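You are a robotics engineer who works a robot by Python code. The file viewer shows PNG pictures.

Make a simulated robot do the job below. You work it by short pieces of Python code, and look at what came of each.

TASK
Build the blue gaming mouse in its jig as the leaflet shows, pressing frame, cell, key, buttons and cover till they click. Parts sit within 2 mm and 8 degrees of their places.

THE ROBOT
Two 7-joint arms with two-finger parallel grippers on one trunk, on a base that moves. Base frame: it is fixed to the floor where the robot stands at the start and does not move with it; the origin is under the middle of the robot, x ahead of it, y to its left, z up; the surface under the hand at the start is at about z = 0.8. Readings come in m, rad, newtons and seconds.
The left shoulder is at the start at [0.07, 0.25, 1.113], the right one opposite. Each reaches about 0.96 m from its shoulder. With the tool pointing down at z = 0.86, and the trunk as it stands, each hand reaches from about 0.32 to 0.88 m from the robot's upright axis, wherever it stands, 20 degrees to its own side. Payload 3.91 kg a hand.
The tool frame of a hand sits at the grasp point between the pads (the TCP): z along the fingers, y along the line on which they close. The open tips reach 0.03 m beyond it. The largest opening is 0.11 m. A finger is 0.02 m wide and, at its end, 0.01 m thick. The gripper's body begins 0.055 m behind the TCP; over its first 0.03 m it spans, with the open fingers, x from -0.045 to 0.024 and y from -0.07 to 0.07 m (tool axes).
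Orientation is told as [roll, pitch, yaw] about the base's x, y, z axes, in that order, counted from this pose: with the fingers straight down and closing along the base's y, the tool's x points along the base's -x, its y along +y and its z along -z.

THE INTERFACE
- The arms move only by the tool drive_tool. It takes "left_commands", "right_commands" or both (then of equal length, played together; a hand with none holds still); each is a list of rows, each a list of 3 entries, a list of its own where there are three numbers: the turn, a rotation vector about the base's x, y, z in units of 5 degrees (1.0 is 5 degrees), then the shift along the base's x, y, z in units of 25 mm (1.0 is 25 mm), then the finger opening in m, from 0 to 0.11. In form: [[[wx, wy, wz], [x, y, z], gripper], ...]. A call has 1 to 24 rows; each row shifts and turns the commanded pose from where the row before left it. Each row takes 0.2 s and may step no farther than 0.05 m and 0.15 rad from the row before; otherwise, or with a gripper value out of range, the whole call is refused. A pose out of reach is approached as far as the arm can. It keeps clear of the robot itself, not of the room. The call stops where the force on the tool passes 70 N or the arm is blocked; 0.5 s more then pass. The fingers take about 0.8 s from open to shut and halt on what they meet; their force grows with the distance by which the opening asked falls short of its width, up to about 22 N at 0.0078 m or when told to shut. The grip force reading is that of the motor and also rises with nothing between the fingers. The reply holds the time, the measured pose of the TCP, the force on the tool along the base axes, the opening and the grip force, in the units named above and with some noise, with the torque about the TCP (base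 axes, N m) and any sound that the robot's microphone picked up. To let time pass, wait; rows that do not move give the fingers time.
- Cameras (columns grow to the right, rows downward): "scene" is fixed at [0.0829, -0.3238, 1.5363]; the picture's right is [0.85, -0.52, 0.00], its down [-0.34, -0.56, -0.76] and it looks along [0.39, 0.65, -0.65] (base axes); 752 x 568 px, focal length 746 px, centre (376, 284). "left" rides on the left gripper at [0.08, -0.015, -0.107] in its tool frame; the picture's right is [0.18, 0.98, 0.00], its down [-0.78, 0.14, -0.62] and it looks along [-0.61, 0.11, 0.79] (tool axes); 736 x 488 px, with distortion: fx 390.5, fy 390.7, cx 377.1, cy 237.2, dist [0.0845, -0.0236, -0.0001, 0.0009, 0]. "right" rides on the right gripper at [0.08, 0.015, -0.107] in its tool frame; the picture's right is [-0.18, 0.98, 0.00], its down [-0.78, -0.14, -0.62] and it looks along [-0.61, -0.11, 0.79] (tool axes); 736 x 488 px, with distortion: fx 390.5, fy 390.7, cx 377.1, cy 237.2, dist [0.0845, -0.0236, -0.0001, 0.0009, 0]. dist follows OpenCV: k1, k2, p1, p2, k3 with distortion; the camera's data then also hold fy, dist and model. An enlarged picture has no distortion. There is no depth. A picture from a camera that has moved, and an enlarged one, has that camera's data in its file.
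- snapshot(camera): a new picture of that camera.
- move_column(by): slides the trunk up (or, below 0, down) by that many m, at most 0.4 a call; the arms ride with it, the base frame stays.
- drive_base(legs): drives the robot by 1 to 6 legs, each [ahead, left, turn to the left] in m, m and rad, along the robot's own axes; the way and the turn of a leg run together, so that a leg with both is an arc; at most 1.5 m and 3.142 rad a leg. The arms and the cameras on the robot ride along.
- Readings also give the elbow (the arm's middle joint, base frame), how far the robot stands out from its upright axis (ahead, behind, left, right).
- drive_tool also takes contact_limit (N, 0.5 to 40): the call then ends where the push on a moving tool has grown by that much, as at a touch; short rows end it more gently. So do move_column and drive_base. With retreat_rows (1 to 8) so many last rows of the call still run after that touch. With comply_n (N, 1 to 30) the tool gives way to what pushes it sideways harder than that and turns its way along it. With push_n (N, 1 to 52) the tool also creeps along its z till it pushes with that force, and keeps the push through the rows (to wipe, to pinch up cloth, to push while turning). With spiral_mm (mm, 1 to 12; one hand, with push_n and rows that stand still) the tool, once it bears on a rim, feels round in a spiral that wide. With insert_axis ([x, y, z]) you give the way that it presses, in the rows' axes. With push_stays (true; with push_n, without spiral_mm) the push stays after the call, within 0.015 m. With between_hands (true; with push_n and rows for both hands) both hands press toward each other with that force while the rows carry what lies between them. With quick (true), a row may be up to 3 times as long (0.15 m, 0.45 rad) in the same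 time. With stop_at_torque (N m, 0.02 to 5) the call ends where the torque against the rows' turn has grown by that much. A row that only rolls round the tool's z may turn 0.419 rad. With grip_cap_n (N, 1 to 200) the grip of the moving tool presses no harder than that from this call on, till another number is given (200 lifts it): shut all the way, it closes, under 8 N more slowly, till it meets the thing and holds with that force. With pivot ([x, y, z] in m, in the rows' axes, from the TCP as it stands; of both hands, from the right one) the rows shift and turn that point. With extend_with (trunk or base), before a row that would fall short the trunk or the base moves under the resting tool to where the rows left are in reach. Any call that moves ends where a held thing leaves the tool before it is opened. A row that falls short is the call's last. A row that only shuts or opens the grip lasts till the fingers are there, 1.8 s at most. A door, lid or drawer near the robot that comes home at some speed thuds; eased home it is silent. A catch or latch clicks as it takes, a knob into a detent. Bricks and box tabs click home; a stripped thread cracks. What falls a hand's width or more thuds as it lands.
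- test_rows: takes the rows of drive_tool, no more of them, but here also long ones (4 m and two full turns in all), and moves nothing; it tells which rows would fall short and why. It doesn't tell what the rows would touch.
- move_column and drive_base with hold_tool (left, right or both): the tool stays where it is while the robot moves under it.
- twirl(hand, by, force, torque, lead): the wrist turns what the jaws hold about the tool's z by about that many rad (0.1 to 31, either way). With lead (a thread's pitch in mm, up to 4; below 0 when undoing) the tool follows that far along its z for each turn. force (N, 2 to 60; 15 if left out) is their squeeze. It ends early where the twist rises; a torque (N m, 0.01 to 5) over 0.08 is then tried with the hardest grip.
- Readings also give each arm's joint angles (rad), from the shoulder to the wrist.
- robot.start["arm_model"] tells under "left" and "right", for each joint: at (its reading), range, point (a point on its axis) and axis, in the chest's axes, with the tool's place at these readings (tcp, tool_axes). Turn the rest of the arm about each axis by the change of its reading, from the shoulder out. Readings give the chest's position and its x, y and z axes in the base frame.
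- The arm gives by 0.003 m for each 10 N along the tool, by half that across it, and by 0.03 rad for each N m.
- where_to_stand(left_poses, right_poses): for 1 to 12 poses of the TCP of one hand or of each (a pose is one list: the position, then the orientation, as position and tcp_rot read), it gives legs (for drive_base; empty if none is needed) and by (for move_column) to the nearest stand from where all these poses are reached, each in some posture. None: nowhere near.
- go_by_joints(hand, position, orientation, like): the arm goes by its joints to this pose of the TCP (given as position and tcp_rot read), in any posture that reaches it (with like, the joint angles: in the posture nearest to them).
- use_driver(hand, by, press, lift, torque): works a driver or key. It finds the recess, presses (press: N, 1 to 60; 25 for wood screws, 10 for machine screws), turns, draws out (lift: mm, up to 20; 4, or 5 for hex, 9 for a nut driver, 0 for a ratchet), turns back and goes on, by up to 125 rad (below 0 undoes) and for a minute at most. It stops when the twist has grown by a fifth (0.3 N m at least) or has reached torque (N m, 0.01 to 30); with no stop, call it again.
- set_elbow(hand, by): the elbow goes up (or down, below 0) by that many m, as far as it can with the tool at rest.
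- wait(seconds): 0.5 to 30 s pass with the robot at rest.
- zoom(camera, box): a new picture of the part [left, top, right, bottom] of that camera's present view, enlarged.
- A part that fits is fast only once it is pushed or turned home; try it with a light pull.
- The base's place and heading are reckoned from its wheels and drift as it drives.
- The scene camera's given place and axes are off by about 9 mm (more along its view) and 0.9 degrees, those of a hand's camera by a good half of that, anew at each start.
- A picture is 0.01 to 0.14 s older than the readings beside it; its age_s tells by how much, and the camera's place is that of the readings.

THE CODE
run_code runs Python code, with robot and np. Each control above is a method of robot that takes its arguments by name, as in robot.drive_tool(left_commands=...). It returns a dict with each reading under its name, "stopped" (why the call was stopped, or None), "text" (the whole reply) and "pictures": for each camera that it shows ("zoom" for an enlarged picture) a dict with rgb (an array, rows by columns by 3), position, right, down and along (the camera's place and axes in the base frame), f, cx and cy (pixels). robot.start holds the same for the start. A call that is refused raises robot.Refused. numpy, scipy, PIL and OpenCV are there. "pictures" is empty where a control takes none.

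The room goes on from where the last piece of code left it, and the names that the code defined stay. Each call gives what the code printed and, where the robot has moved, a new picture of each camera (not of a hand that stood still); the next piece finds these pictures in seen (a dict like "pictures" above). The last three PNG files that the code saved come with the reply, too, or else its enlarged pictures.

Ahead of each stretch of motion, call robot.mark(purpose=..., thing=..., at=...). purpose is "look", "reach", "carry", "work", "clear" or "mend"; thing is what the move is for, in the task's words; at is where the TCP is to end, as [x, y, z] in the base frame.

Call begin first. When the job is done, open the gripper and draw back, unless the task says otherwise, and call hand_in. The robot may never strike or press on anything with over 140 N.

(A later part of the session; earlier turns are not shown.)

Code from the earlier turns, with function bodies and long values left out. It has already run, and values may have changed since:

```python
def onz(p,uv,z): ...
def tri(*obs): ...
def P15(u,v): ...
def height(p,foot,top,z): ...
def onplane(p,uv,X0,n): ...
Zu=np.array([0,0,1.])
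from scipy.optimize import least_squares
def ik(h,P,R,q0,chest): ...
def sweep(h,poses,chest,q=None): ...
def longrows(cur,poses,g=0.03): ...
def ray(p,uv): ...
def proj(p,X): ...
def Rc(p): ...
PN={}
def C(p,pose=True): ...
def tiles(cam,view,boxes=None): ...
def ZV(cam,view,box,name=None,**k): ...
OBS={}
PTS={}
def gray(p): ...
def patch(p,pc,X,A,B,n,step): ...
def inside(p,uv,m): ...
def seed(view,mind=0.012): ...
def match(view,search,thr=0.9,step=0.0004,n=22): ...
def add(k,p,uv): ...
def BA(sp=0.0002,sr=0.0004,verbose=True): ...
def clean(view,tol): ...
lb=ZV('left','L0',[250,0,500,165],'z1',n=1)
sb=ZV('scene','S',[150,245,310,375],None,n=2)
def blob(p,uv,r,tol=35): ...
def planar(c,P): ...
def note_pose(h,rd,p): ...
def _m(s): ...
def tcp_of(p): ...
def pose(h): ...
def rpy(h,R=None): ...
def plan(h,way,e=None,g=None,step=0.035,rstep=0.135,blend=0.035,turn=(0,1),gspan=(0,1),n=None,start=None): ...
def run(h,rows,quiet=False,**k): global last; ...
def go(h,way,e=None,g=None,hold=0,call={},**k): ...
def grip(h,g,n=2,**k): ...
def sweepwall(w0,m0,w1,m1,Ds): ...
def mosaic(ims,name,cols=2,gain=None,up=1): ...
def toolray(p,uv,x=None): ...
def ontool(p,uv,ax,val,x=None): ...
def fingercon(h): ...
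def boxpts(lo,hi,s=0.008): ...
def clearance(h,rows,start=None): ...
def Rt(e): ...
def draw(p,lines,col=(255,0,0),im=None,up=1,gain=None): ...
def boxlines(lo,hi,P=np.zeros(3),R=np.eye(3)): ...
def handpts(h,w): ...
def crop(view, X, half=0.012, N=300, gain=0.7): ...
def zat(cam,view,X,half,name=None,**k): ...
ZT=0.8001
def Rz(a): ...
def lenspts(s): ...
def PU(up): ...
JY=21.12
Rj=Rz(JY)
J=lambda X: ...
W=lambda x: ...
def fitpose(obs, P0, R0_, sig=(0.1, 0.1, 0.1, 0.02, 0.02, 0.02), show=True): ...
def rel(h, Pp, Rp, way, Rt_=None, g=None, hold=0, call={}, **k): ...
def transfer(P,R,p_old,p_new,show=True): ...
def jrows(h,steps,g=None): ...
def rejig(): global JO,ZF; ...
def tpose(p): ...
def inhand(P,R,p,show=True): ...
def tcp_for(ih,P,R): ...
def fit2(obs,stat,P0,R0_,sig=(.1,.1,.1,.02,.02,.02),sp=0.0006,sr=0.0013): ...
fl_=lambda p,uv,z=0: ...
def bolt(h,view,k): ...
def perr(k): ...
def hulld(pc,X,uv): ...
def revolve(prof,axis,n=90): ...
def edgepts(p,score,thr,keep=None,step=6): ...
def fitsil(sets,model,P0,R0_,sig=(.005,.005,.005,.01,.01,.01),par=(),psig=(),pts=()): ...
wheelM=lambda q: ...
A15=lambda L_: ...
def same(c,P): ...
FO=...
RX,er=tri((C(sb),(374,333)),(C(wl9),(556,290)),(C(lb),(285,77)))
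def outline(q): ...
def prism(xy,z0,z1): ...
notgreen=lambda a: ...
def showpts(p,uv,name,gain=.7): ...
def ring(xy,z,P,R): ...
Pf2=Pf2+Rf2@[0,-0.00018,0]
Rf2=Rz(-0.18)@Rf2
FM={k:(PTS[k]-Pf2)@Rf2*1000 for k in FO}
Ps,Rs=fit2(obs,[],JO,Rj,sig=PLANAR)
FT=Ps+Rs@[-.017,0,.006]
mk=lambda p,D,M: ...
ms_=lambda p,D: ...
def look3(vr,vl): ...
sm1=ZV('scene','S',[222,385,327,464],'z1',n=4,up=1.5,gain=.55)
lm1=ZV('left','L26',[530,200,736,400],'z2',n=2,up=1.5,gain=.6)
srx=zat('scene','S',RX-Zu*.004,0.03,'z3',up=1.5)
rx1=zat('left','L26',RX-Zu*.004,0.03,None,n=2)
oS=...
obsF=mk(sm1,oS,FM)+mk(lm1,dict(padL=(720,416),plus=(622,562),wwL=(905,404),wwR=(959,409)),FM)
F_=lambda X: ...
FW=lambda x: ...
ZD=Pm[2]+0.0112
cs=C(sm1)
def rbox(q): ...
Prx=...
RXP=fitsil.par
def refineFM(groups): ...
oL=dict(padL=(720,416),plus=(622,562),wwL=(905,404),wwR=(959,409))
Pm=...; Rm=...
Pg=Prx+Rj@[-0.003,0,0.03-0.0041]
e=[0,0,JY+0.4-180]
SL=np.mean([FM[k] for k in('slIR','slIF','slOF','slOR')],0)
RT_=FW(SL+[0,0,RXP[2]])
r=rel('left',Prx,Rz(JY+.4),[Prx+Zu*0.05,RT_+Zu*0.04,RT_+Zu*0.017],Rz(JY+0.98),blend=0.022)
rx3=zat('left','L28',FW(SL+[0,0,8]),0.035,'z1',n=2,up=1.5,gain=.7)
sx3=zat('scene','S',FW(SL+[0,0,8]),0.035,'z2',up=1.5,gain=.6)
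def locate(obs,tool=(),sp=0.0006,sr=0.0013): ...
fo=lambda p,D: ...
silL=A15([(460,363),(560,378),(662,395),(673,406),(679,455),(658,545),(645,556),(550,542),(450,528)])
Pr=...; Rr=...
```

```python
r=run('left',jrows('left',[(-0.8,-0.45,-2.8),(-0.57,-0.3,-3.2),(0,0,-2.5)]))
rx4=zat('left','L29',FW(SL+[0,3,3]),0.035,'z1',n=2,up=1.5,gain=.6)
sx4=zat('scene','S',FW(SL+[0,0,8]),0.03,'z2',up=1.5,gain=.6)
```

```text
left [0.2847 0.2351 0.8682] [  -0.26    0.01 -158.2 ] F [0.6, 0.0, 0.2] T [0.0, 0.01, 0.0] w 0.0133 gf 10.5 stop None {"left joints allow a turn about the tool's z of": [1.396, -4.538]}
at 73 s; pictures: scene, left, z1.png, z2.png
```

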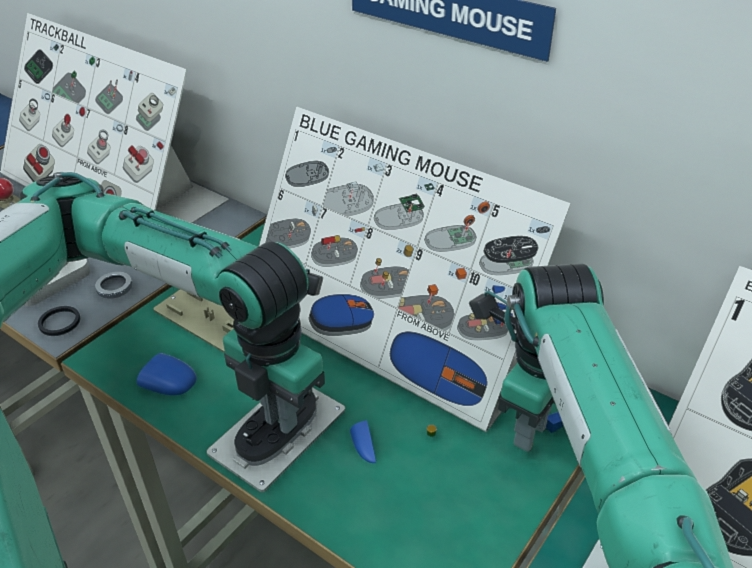

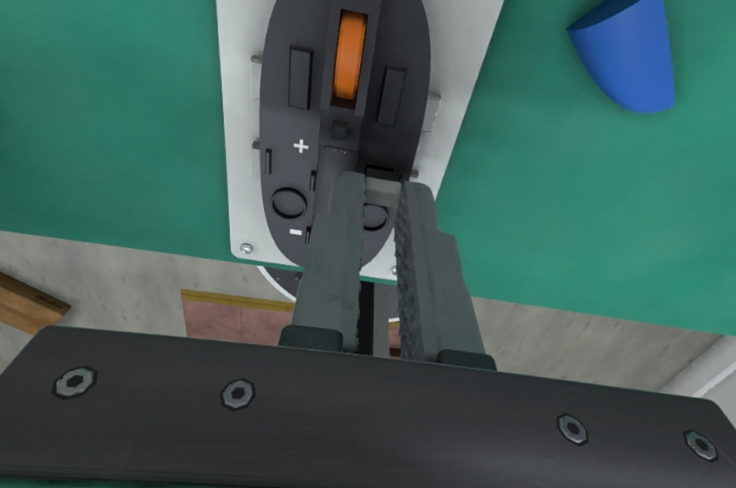

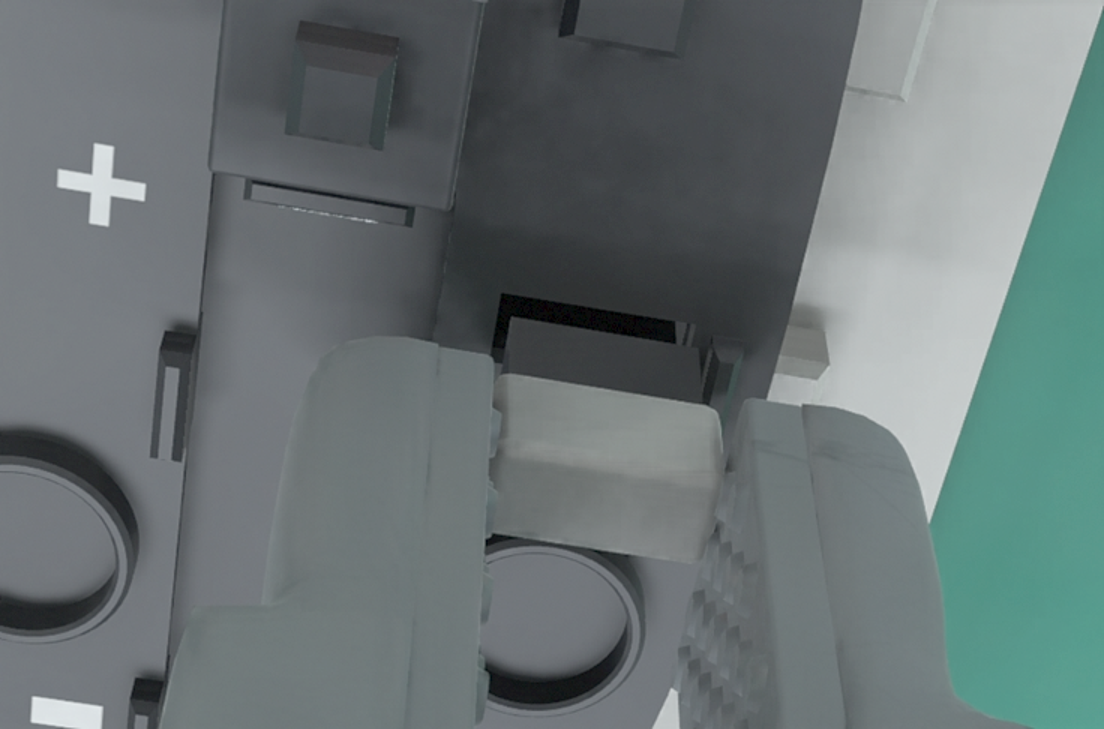

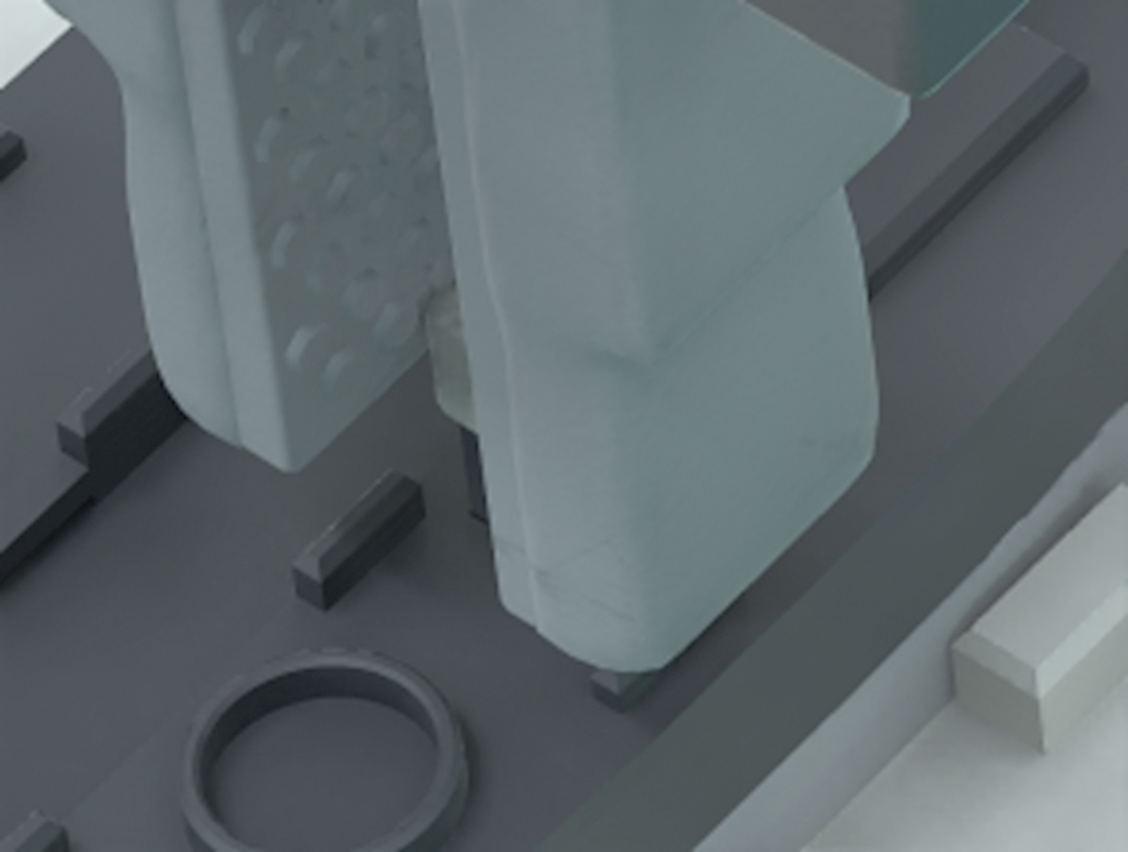

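```python
FM['slIF']=np.array([-1.7,-11.27,11.17]);FM['slOF']=np.array([-1.7,-23.73,11.17])
locate(fo(rx4,dict(plus=(101,185),minus=(67,714),slIF=(501,293),slOF=(696,323))),tool=[(sx4,P15(291,474),(-9.7,-7.3,30)),(sx4,P15(500,604),(-9.7,7.3,30))])
Pr2,Rr2=transfer(Pr,Rr,rx3,rx4);print(F_(Pr2))
c4=C(rx4)
for z in(12,12.5,13,13.5): print(z,[F_(onz(c4,P15(*uv),Pm[2]+z/1000)) for uv in[(511,316),(699,349)]],F_(onz(C(sx4),P15(471,512),Pm[2]+z/1000)))
print(F_(onz(C(sx4),P15(468,518),ZD)))
```

```text
L29 [0.15 0.49 1.14 0.55 0.41 0.28] res [0.02 0.17 0.06 0.17 0.23 0.16]
carried J [-21.8  -18.3   36.04] rpy [0.18 0.35 0.96]
[ -4.74 -17.9   29.64]
12 [array([ -2.71, -12.05,  12.  ]), array([ -2.88, -24.23,  11.99])] [ -7.16 -11.87  12.  ]
12.5 [array([ -2.45, -12.02,  12.5 ]), array([ -2.61, -24.15,  12.49])] [ -7.45 -12.18  12.5 ]
13 [array([ -2.18, -11.99,  13.  ]), array([ -2.34, -24.08,  12.99])] [ -7.73 -12.49  13.  ]
13.5 [array([ -1.92, -11.96,  13.5 ]), array([ -2.08, -24.01,  13.49])] [ -8.01 -12.8   13.5 ]
[ -7.1  -11.49  11.18]
at 73 s; pictures: none, as the robot has not moved
```

```python
r=run('left',jrows('left',[(0.62,0.56,0),(0,0,-0.4),(0,0,-0.6),(0,0,-0.8),(0,0,-1),(0,0,-1.2),(0,0,-1.5),(0,0,-1.5),(0,0,-1.2),(0,0,-0.8)]),contact_limit=2.5)
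rx5=zat('left','L30',FW(SL+[0,3,3]),0.035,'z1',n=2,up=1.5,gain=.6)
sx5=zat('scene','S',FW(SL+[0,0,8]),0.03,'z2',up=1.5,gain=.6)
```

```text
left [0.2846 0.2347 0.858 ] [  -0.22    0.17 -158.24] F [-0.1, 0.2, -0.5] T [0.01, -0.01, 0.01] w 0.0133 gf 10.9 stop None {"left joints allow a turn about the tool's z of": [1.396, -4.538]}
at 75 s; pictures: scene, left, z1.png, z2.png
```

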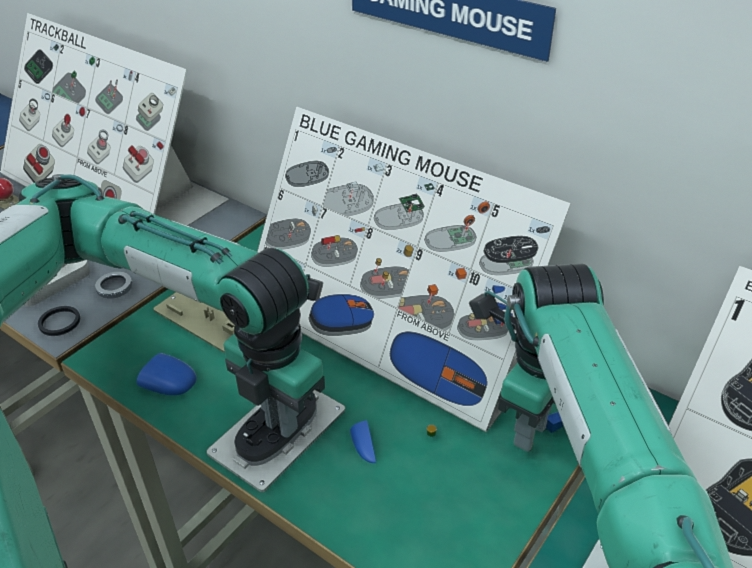

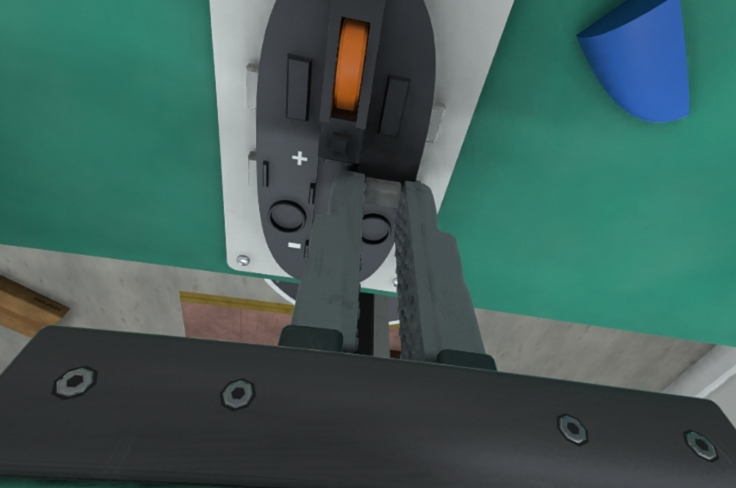

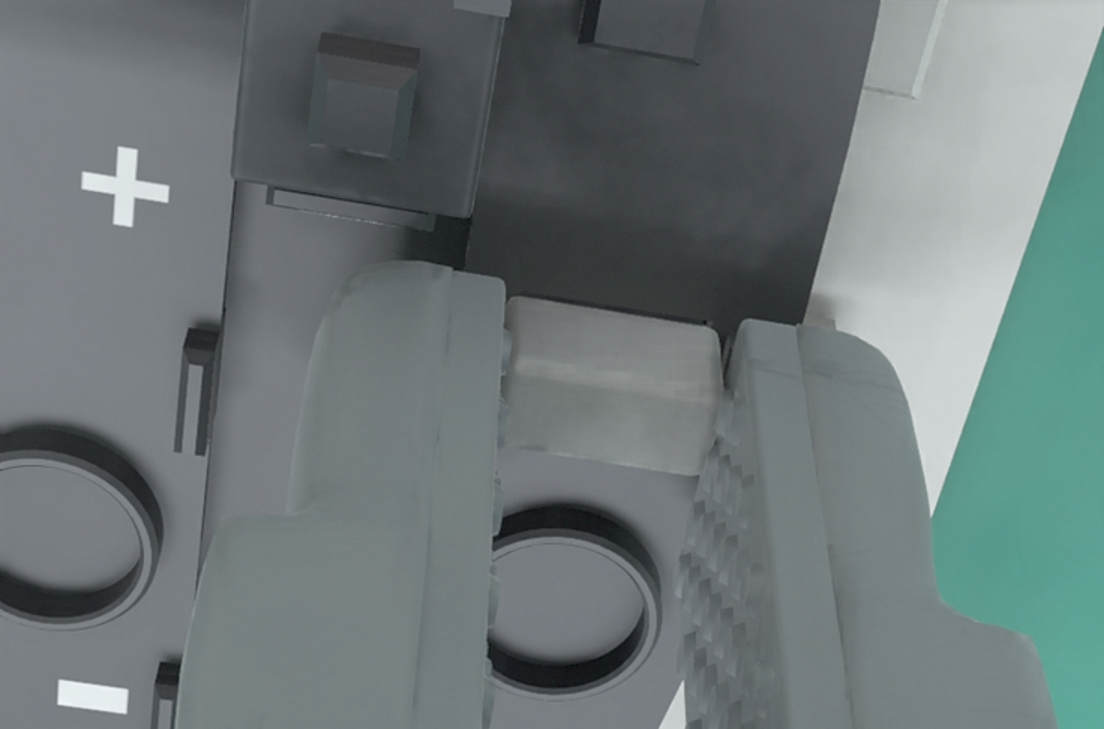

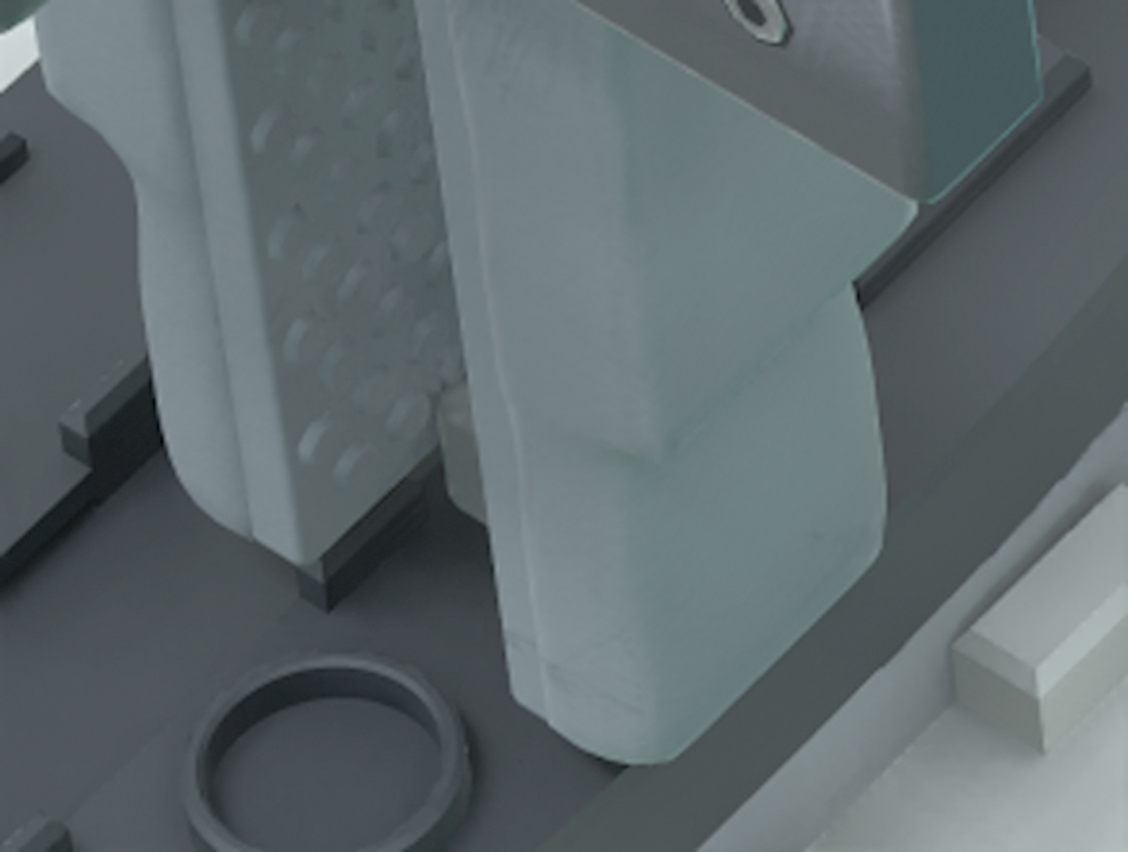

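```python
CE=tri((C(sb),(437,460)),(C(lb),(122,20)))[0];print(J(CE))
CC=W([77.3,133,5.5])
robot.mark(purpose='clear',thing='receiver',at=list(pose('left')[0]+Zu*.02))
r=run('left',jrows('left',[(0,0,-0.4)])+jrows('left',[(0,0,0)],0.019))
Pg=CC+Rj@[-.0055,0,0.029]
robot.mark(purpose='reach',thing='cell',at=list(Pg))
P=pose('left')[0];e=[0,0,JY-180];way=[P+Zu*0.04,[Pg[0],Pg[1],P[2]+0.03],Pg+Zu*0.017]
cle=clearance('left',plan('left',way+[Pg],e,0.026,gspan=(.2,.7)));print(cle);assert cle[0]>8
r=go('left',way,e,0.026,gspan=(.2,.7),blend=0.02)
c1=zat('left','L31',CC,0.05,'z1',n=2,up=1.5,gain=.8)
sc1=zat('scene','S',CC,0.04,'z2',up=1.5,gain=.8)
sm2=ZV('scene','S',[222,385,327,464],'z3',n=3,up=1.5,gain=.55)
```

```text
[ 54.0535 128.5077   3.9127]
left [0.2863 0.2346 0.859 ] [  -0.3     0.03 -157.74] F [-0.4, -0.1, -0.1] T [-0.02, -0.01, -0.07] w 0.0192 gf 0.1 stop None {"left joints allow a turn about the tool's z of": [1.396, -4.538]}
[ 19.1 152.5  13.4]
left [0.32   0.4123 0.8597] [   0.11   -0.32 -158.81] F [1.1, -0.5, -0.5] T [-0.02, -0.01, 0.0] w 0.0251 gf 0.2 stop None {"left joints allow a turn about the tool's z of": [0.873, -5.061]}
at 78 s; pictures: scene, left, z1.png, z2.png, z3.png
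```

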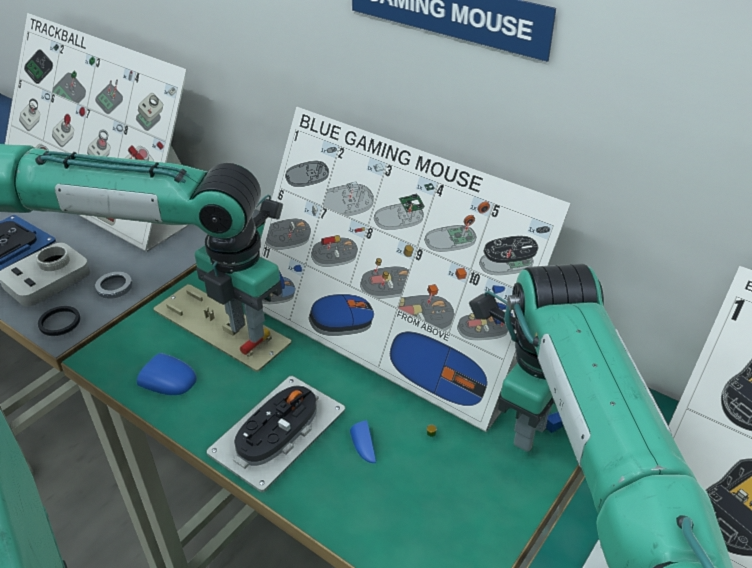

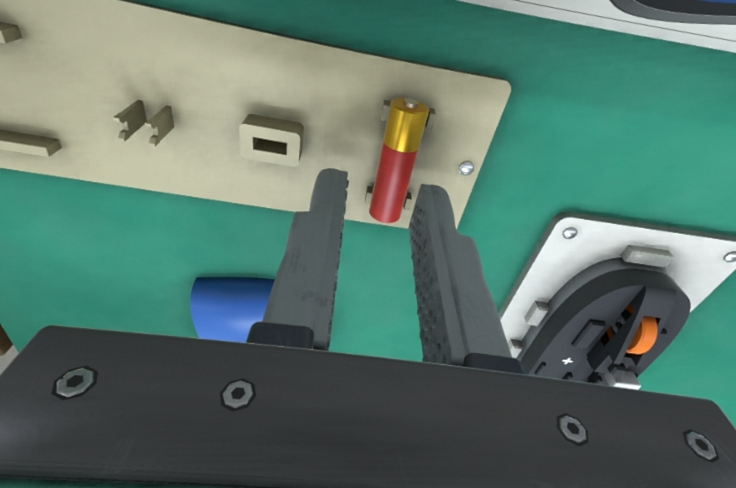

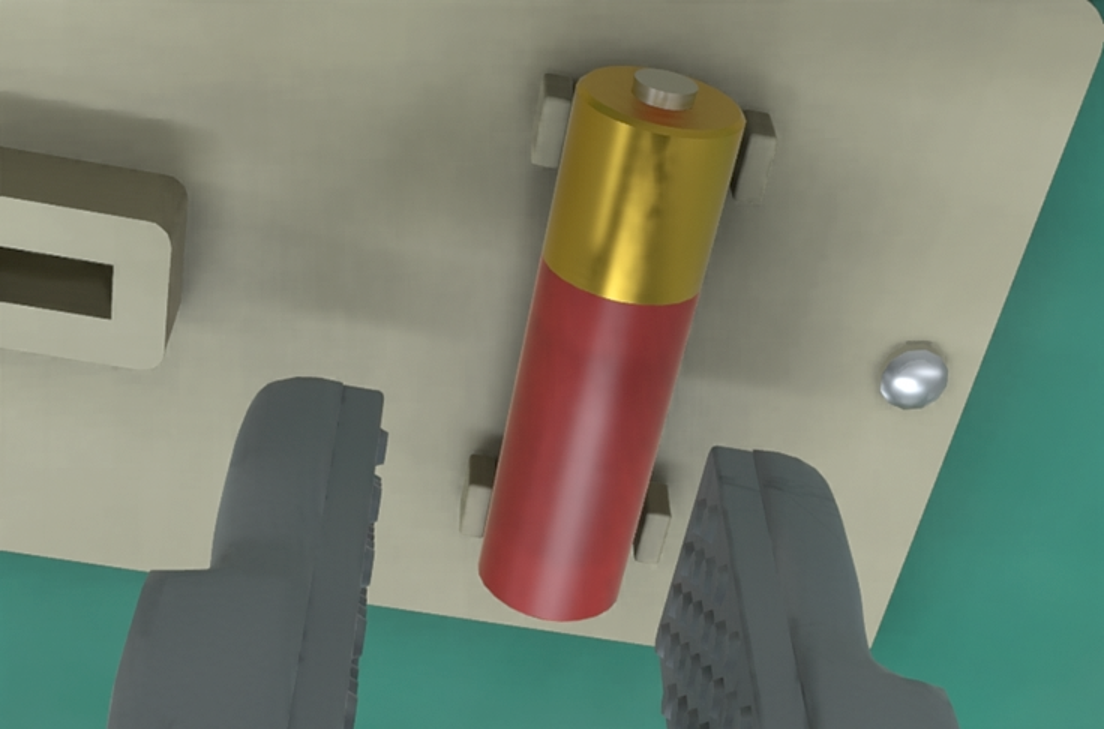

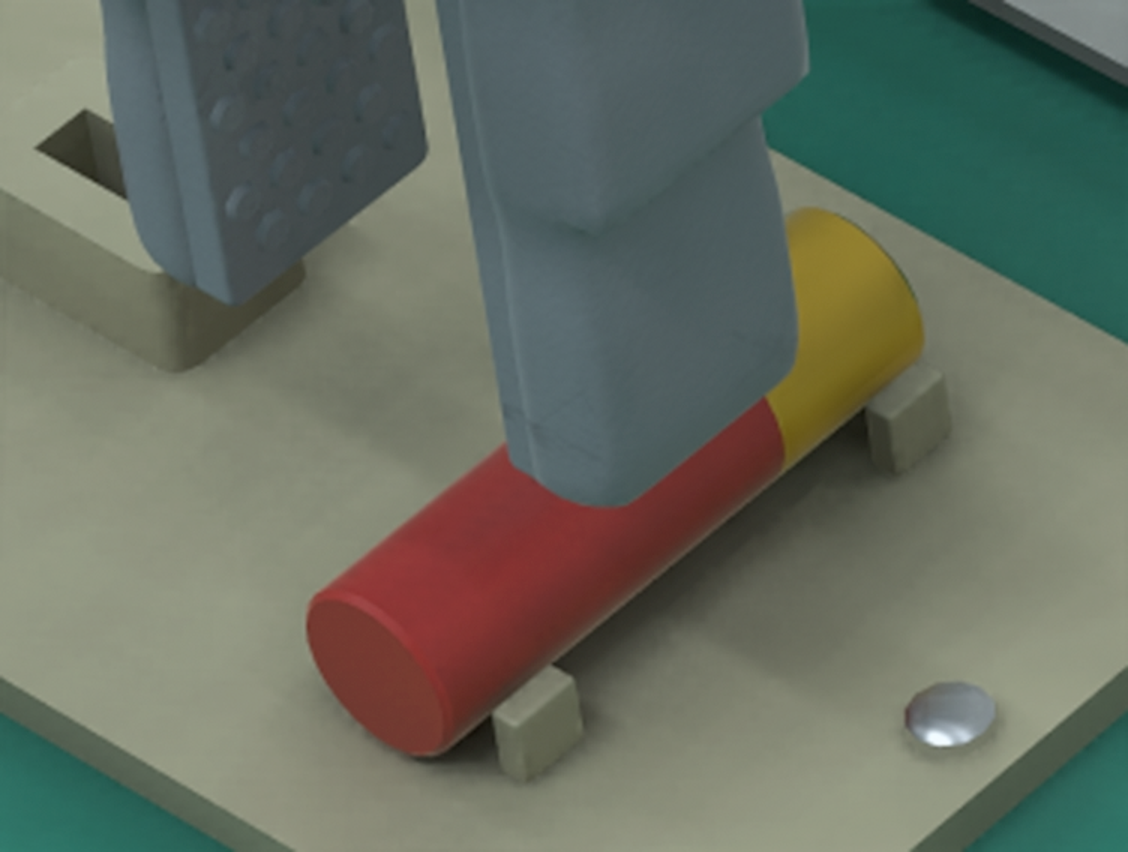

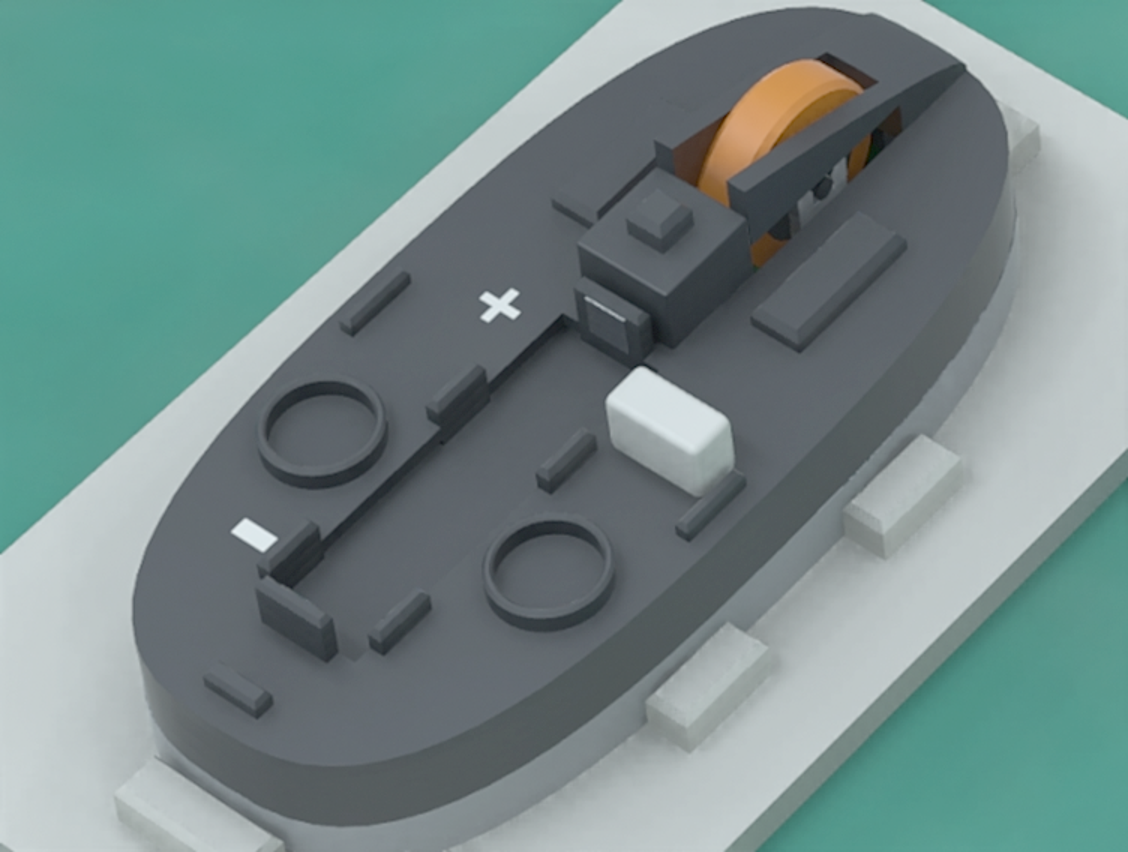

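```python
Pm=Pm+Rj@[0.00012,-0.0001,0]
P_,R_x=fitsil([(sm2,A15([(606,400),(622,380),(642,366),(690,392),(730,419),(735,460),(697,494),(650,467),(612,442)]))],rbox,RT_,Rm,sig=(.005,.005,.01,2e-4,2e-4,.005),par=RXP,psig=[.01]*4);print('receiver',F_(P_))
ZTR=ZT+0.004
locate([(c1,P15(914,378),onz(C(sc1),P15(950,714),ZTR+.0007)),(c1,P15(770,112),onz(C(sc1),P15(951,428),ZTR)),(c1,P15(667,484),onz(C(sc1),P15(583,733),ZTR))],tool=[(sc1,P15(231,307),(-9.7,-13.2,30)),(sc1,P15(429,160),(9.7,-13.2,30)),(sc1,P15(509,460),(-9.7,13.2,30))])
cellM=lambda q:revolve([(-25.25,q[0]-.4),(-24.85,q[0]),(q[1]-.4,q[0]),(q[1],q[0]-.4),(q[2],2.75)],0)
silc=A15([(575,90),(600,68),(630,66),(715,88),(744,118),(697,295),(657,455),(620,595),(590,617),(560,621),(510,606),(479,570),(503,445),(541,260)])
Pc,Rc_=fitsil([(c1,silc),(sc1,A15([(306,625),(318,595),(400,527),(500,445),(805,208),(860,226),(905,280),(923,335),(908,366),(785,470),(600,623),(450,746),(420,757),(370,733),(325,680)]))],cellM,CC,Rj,sig=(.005,.005,.03,.005,.005,.005),par=[7.1,24,25.25],psig=[.5,2,.01],pts=[(c1,P15(666,82),(25.25,0,0))]);CP=fitsil.par
print('rear post',J(height(C(sc1),P15(583,733),P15(576,680),ZTR)),J(tpose(c1)[0]))
print('trough',F_(onplane(C(sm2),P15(445,445),FW([0,7.35,0]),Rm[:,1])),F_(onplane(C(sx3),P15(200,468),FW([0,7.35,0]),Rm[:,1])),F_(onplane(C(sx4),P15(20,570),FW([0,7.35,0]),Rm[:,1])))
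```

```text
sil J [-21.02 -17.97  26.89] rpy [-0.07 -0.07  1.29] par [3.17 7.04 9.14 0.89] n 9 med/max [0.05 0.11]
receiver [ -4.07 -17.48  20.49]
L31 [-0.08  0.21 -0.36  0.05  0.11  0.76] res [0.07 0.16 0.07 0.14 0.28 0.32]
sil J [ 77.8  128.68   3.96] rpy [-0.01 -0.12  0.35] par [ 7.04 23.8  25.25] n 32 med/max [0.05 0.21]
rear post [ 61.7415 118.1952   2.4212] [ 70.9657 134.438   52.2513]
trough [-16.2    7.35   7.83] [-13.24   7.35   7.49] [-22.46   7.35   8.77]
at 78 s; pictures: none, as the robot has not moved
```

```python
Pg=Pc+Rc_@[-.0054,0,0]+Zu*(0.03-0.0009);e=[0,0,JY+0.35-180]
robot.mark(purpose='reach',thing='cell',at=list(Pg))
r=go('left',[Pg+Zu*.009,Pg],e,0.021,start=tpose(c1))
r=grip('left',0.0,grip_cap_n=200)
c2=zat('left','L32',Pc,0.05,'z3',n=1,gain=.8)
assert 0.0115<r['left_gripper_width']<0.015
CT=FW([-20.85,0,16.1])
robot.mark(purpose='carry',thing='cell',at=list(CT+Pg-Pc))
r=rel('left',Pc,Rz(JY+.35),[Pc+Zu*0.055,CT+Zu*0.038,CT+Zu*0.015],Rz(JY+0.86),blend=0.022)
c3=zat('left','L33',CT+Zu*.005,0.058,'z1',n=2,up=1.5,gain=.7)
sc3=zat('scene','S',CT+Zu*.005,0.045,'z2',up=1.5,gain=.6)
```

```text
left [0.3232 0.4075 0.8383] [   0.34    0.32 -158.8 ] F [-0.5, 0.0, 0.8] T [-0.02, 0.02, -0.01] w 0.021 gf 0.1 stop None {"left joints allow a turn about the tool's z of": [0.873, -5.061]}
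left [0.3227 0.407  0.8389] [   0.4     0.21 -158.8 ] F [-1.4, -0.6, 1.2] T [-0.01, 0.04, -0.02] w 0.0129 gf 21.6 stop None {'left_mean force': [-0.08, -0.92, 0.33], 'right_mean force': [0.01, -0.07, -0.23], "left joints allow a turn about the tool's z of": [0.873, -5.061]}
left [0.2613 0.2457 0.8729] [   0.26    0.4  -158.28] F [0.1, 0.3, -0.2] T [-0.02, -0.04, 0.0] w 0.0129 gf 21.4 stop None {"left joints allow a turn about the tool's z of": [1.396, -4.538]}
at 82 s; pictures: scene, left, z3.png, z1.png, z2.png
```

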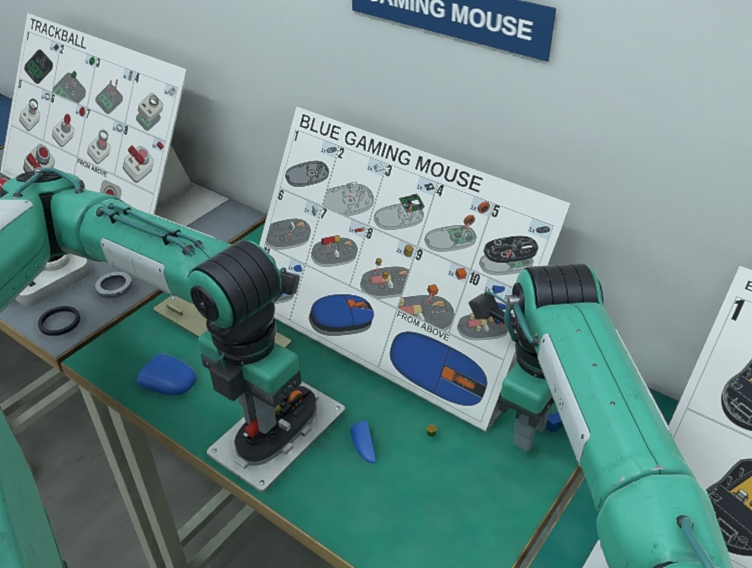

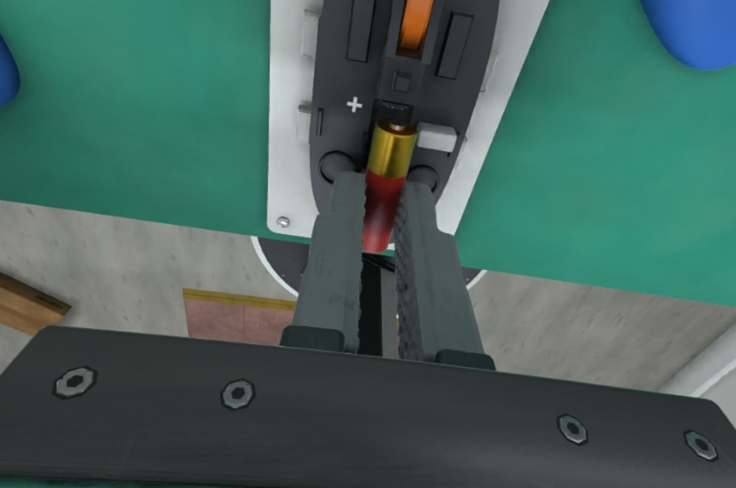

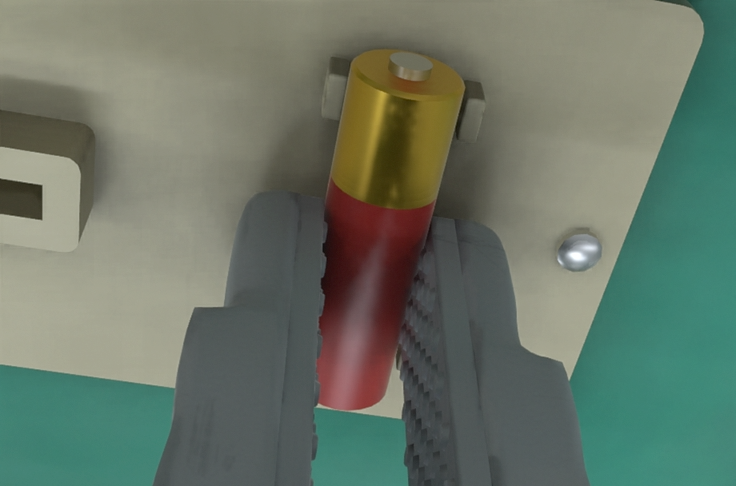

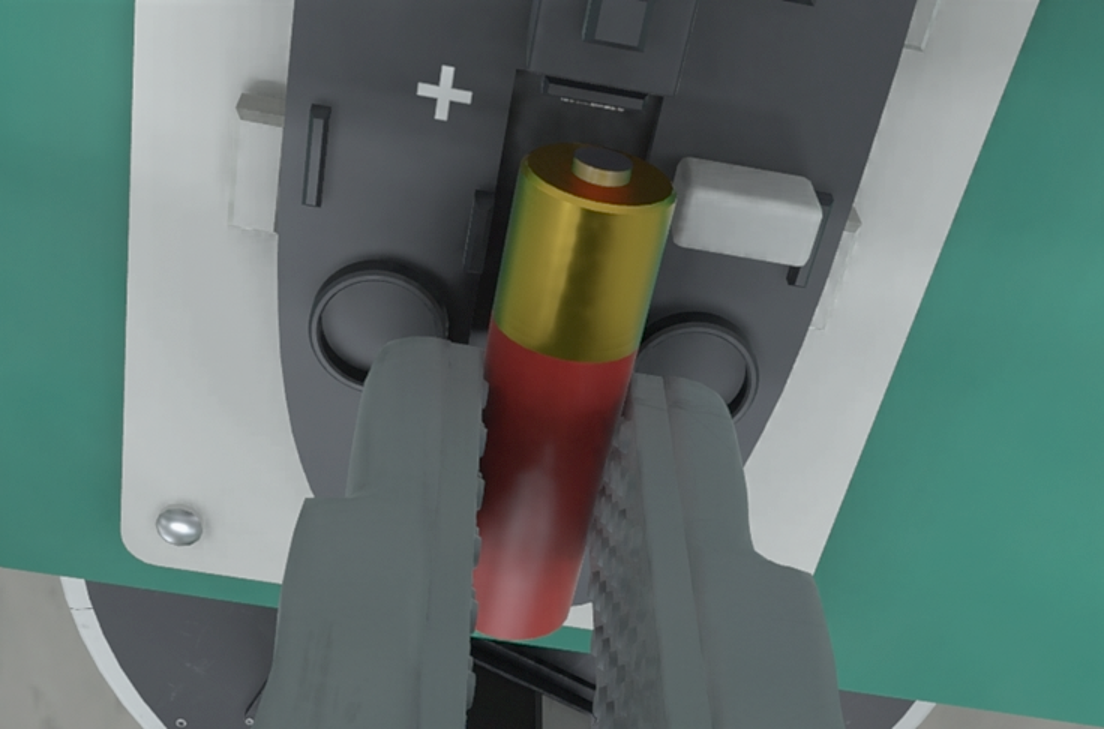

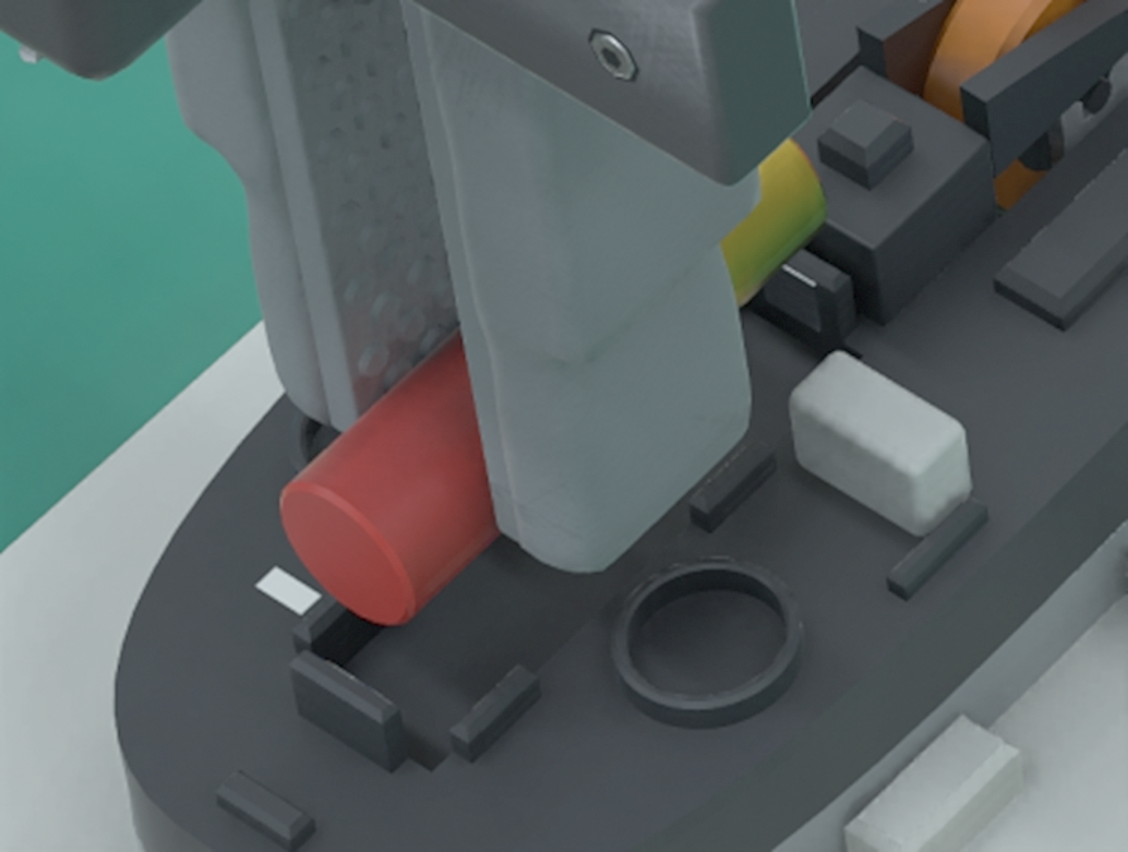

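```python
FM['trFL']=np.array([4.6,7.35,11.2]);FM['trFR']=np.array([4.6,-7.35,11.2])
locate(fo(c3,dict(plus=(444,93),trFL=(516,69),trFR=(663,97)))+[(c3,P15(179,525),'boltRL')],tool=[(sc3,P15(497,529),(-9.7,7.1,30))])
silc3=A15([(522,165),(545,145),(650,163),(676,195),(657,270),(638,348),(580,570),(566,620),(530,638),(490,635),(494,320),(508,240)])
Pc3,Rc3=fitsil([(c3,silc3),(sc3,A15([(281,505),(290,483),(350,425),(450,335),(305,565),(350,610),(392,625),(420,610),(490,542),(812,168),(826,210),(800,248),(750,297)]))],cellM,CT+Zu*.015,Rm,sig=(.005,.03,.02,.005,.005,.005),par=CP,psig=[.01,.01,.01],pts=[(c3,P15(603,159),(25.25,0,0))])
ihc=inhand(Pc3,Rc3,c3);print(F_(Pc3),F_(tpose(c3)[0]))
print([F_(onz(C(sc3),P15(*uv),ZD)) for uv in[(434,773),(862,353),(541,692),(707,532),(394,771),(289,591)]])
```

```text
L33 [0.56 1.17 0.85 0.88 0.43 0.78] res [0.05 0.18 0.03 0.14 0.37]
sil J [-37.53  -0.95  37.34] rpy [-0.2  -0.5   0.58] par [ 7.04 23.8  25.25] n 28 med/max [0.06 0.26]
in hand [ 6.03  0.01 28.33] [  0.13  -0.06 179.98]
[-20.32  -0.22  30.96] [-26.55  -0.03  59.24]
[array([-46.89,  -7.88,  11.21]), array([ 4.6 , -7.25, 11.17]), array([-36.12,  -9.35,  11.2 ]), array([-16.51,  -9.32,  11.18]), array([-48.58,  -5.18,  11.21]), array([-40.36,  13.93,  11.21])]
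at 82 s; pictures: none, as the robot has not moved
```

```python
r=run('left',jrows('left',[(-0.5,0.2,-1.5,0.28),(0,0,-2),(0,0,-1.7),(0,0,-1.5),(0,0,-1.5),(0,0,-1.5),(0,0,-1.3),(0,0,-1)]),contact_limit=3)
c4=zat('left','L34',CT+Zu*.005,0.058,'z1',n=2,up=1.5,gain=.7)
sc4=zat('scene','S',CT+Zu*.005,0.045,'z2',up=1.5,gain=.6)
```

```text
left [0.2609 0.2452 0.862 ] [   0.29    0.49 -158.25] F [0.8, -0.7, 1.5] T [-0.01, -0.02, 0.0] w 0.0129 gf 22.2 stop None {"left joints allow a turn about the tool's z of": [1.396, -4.538]}
at 84 s; pictures: scene, left, z1.png, z2.png
```

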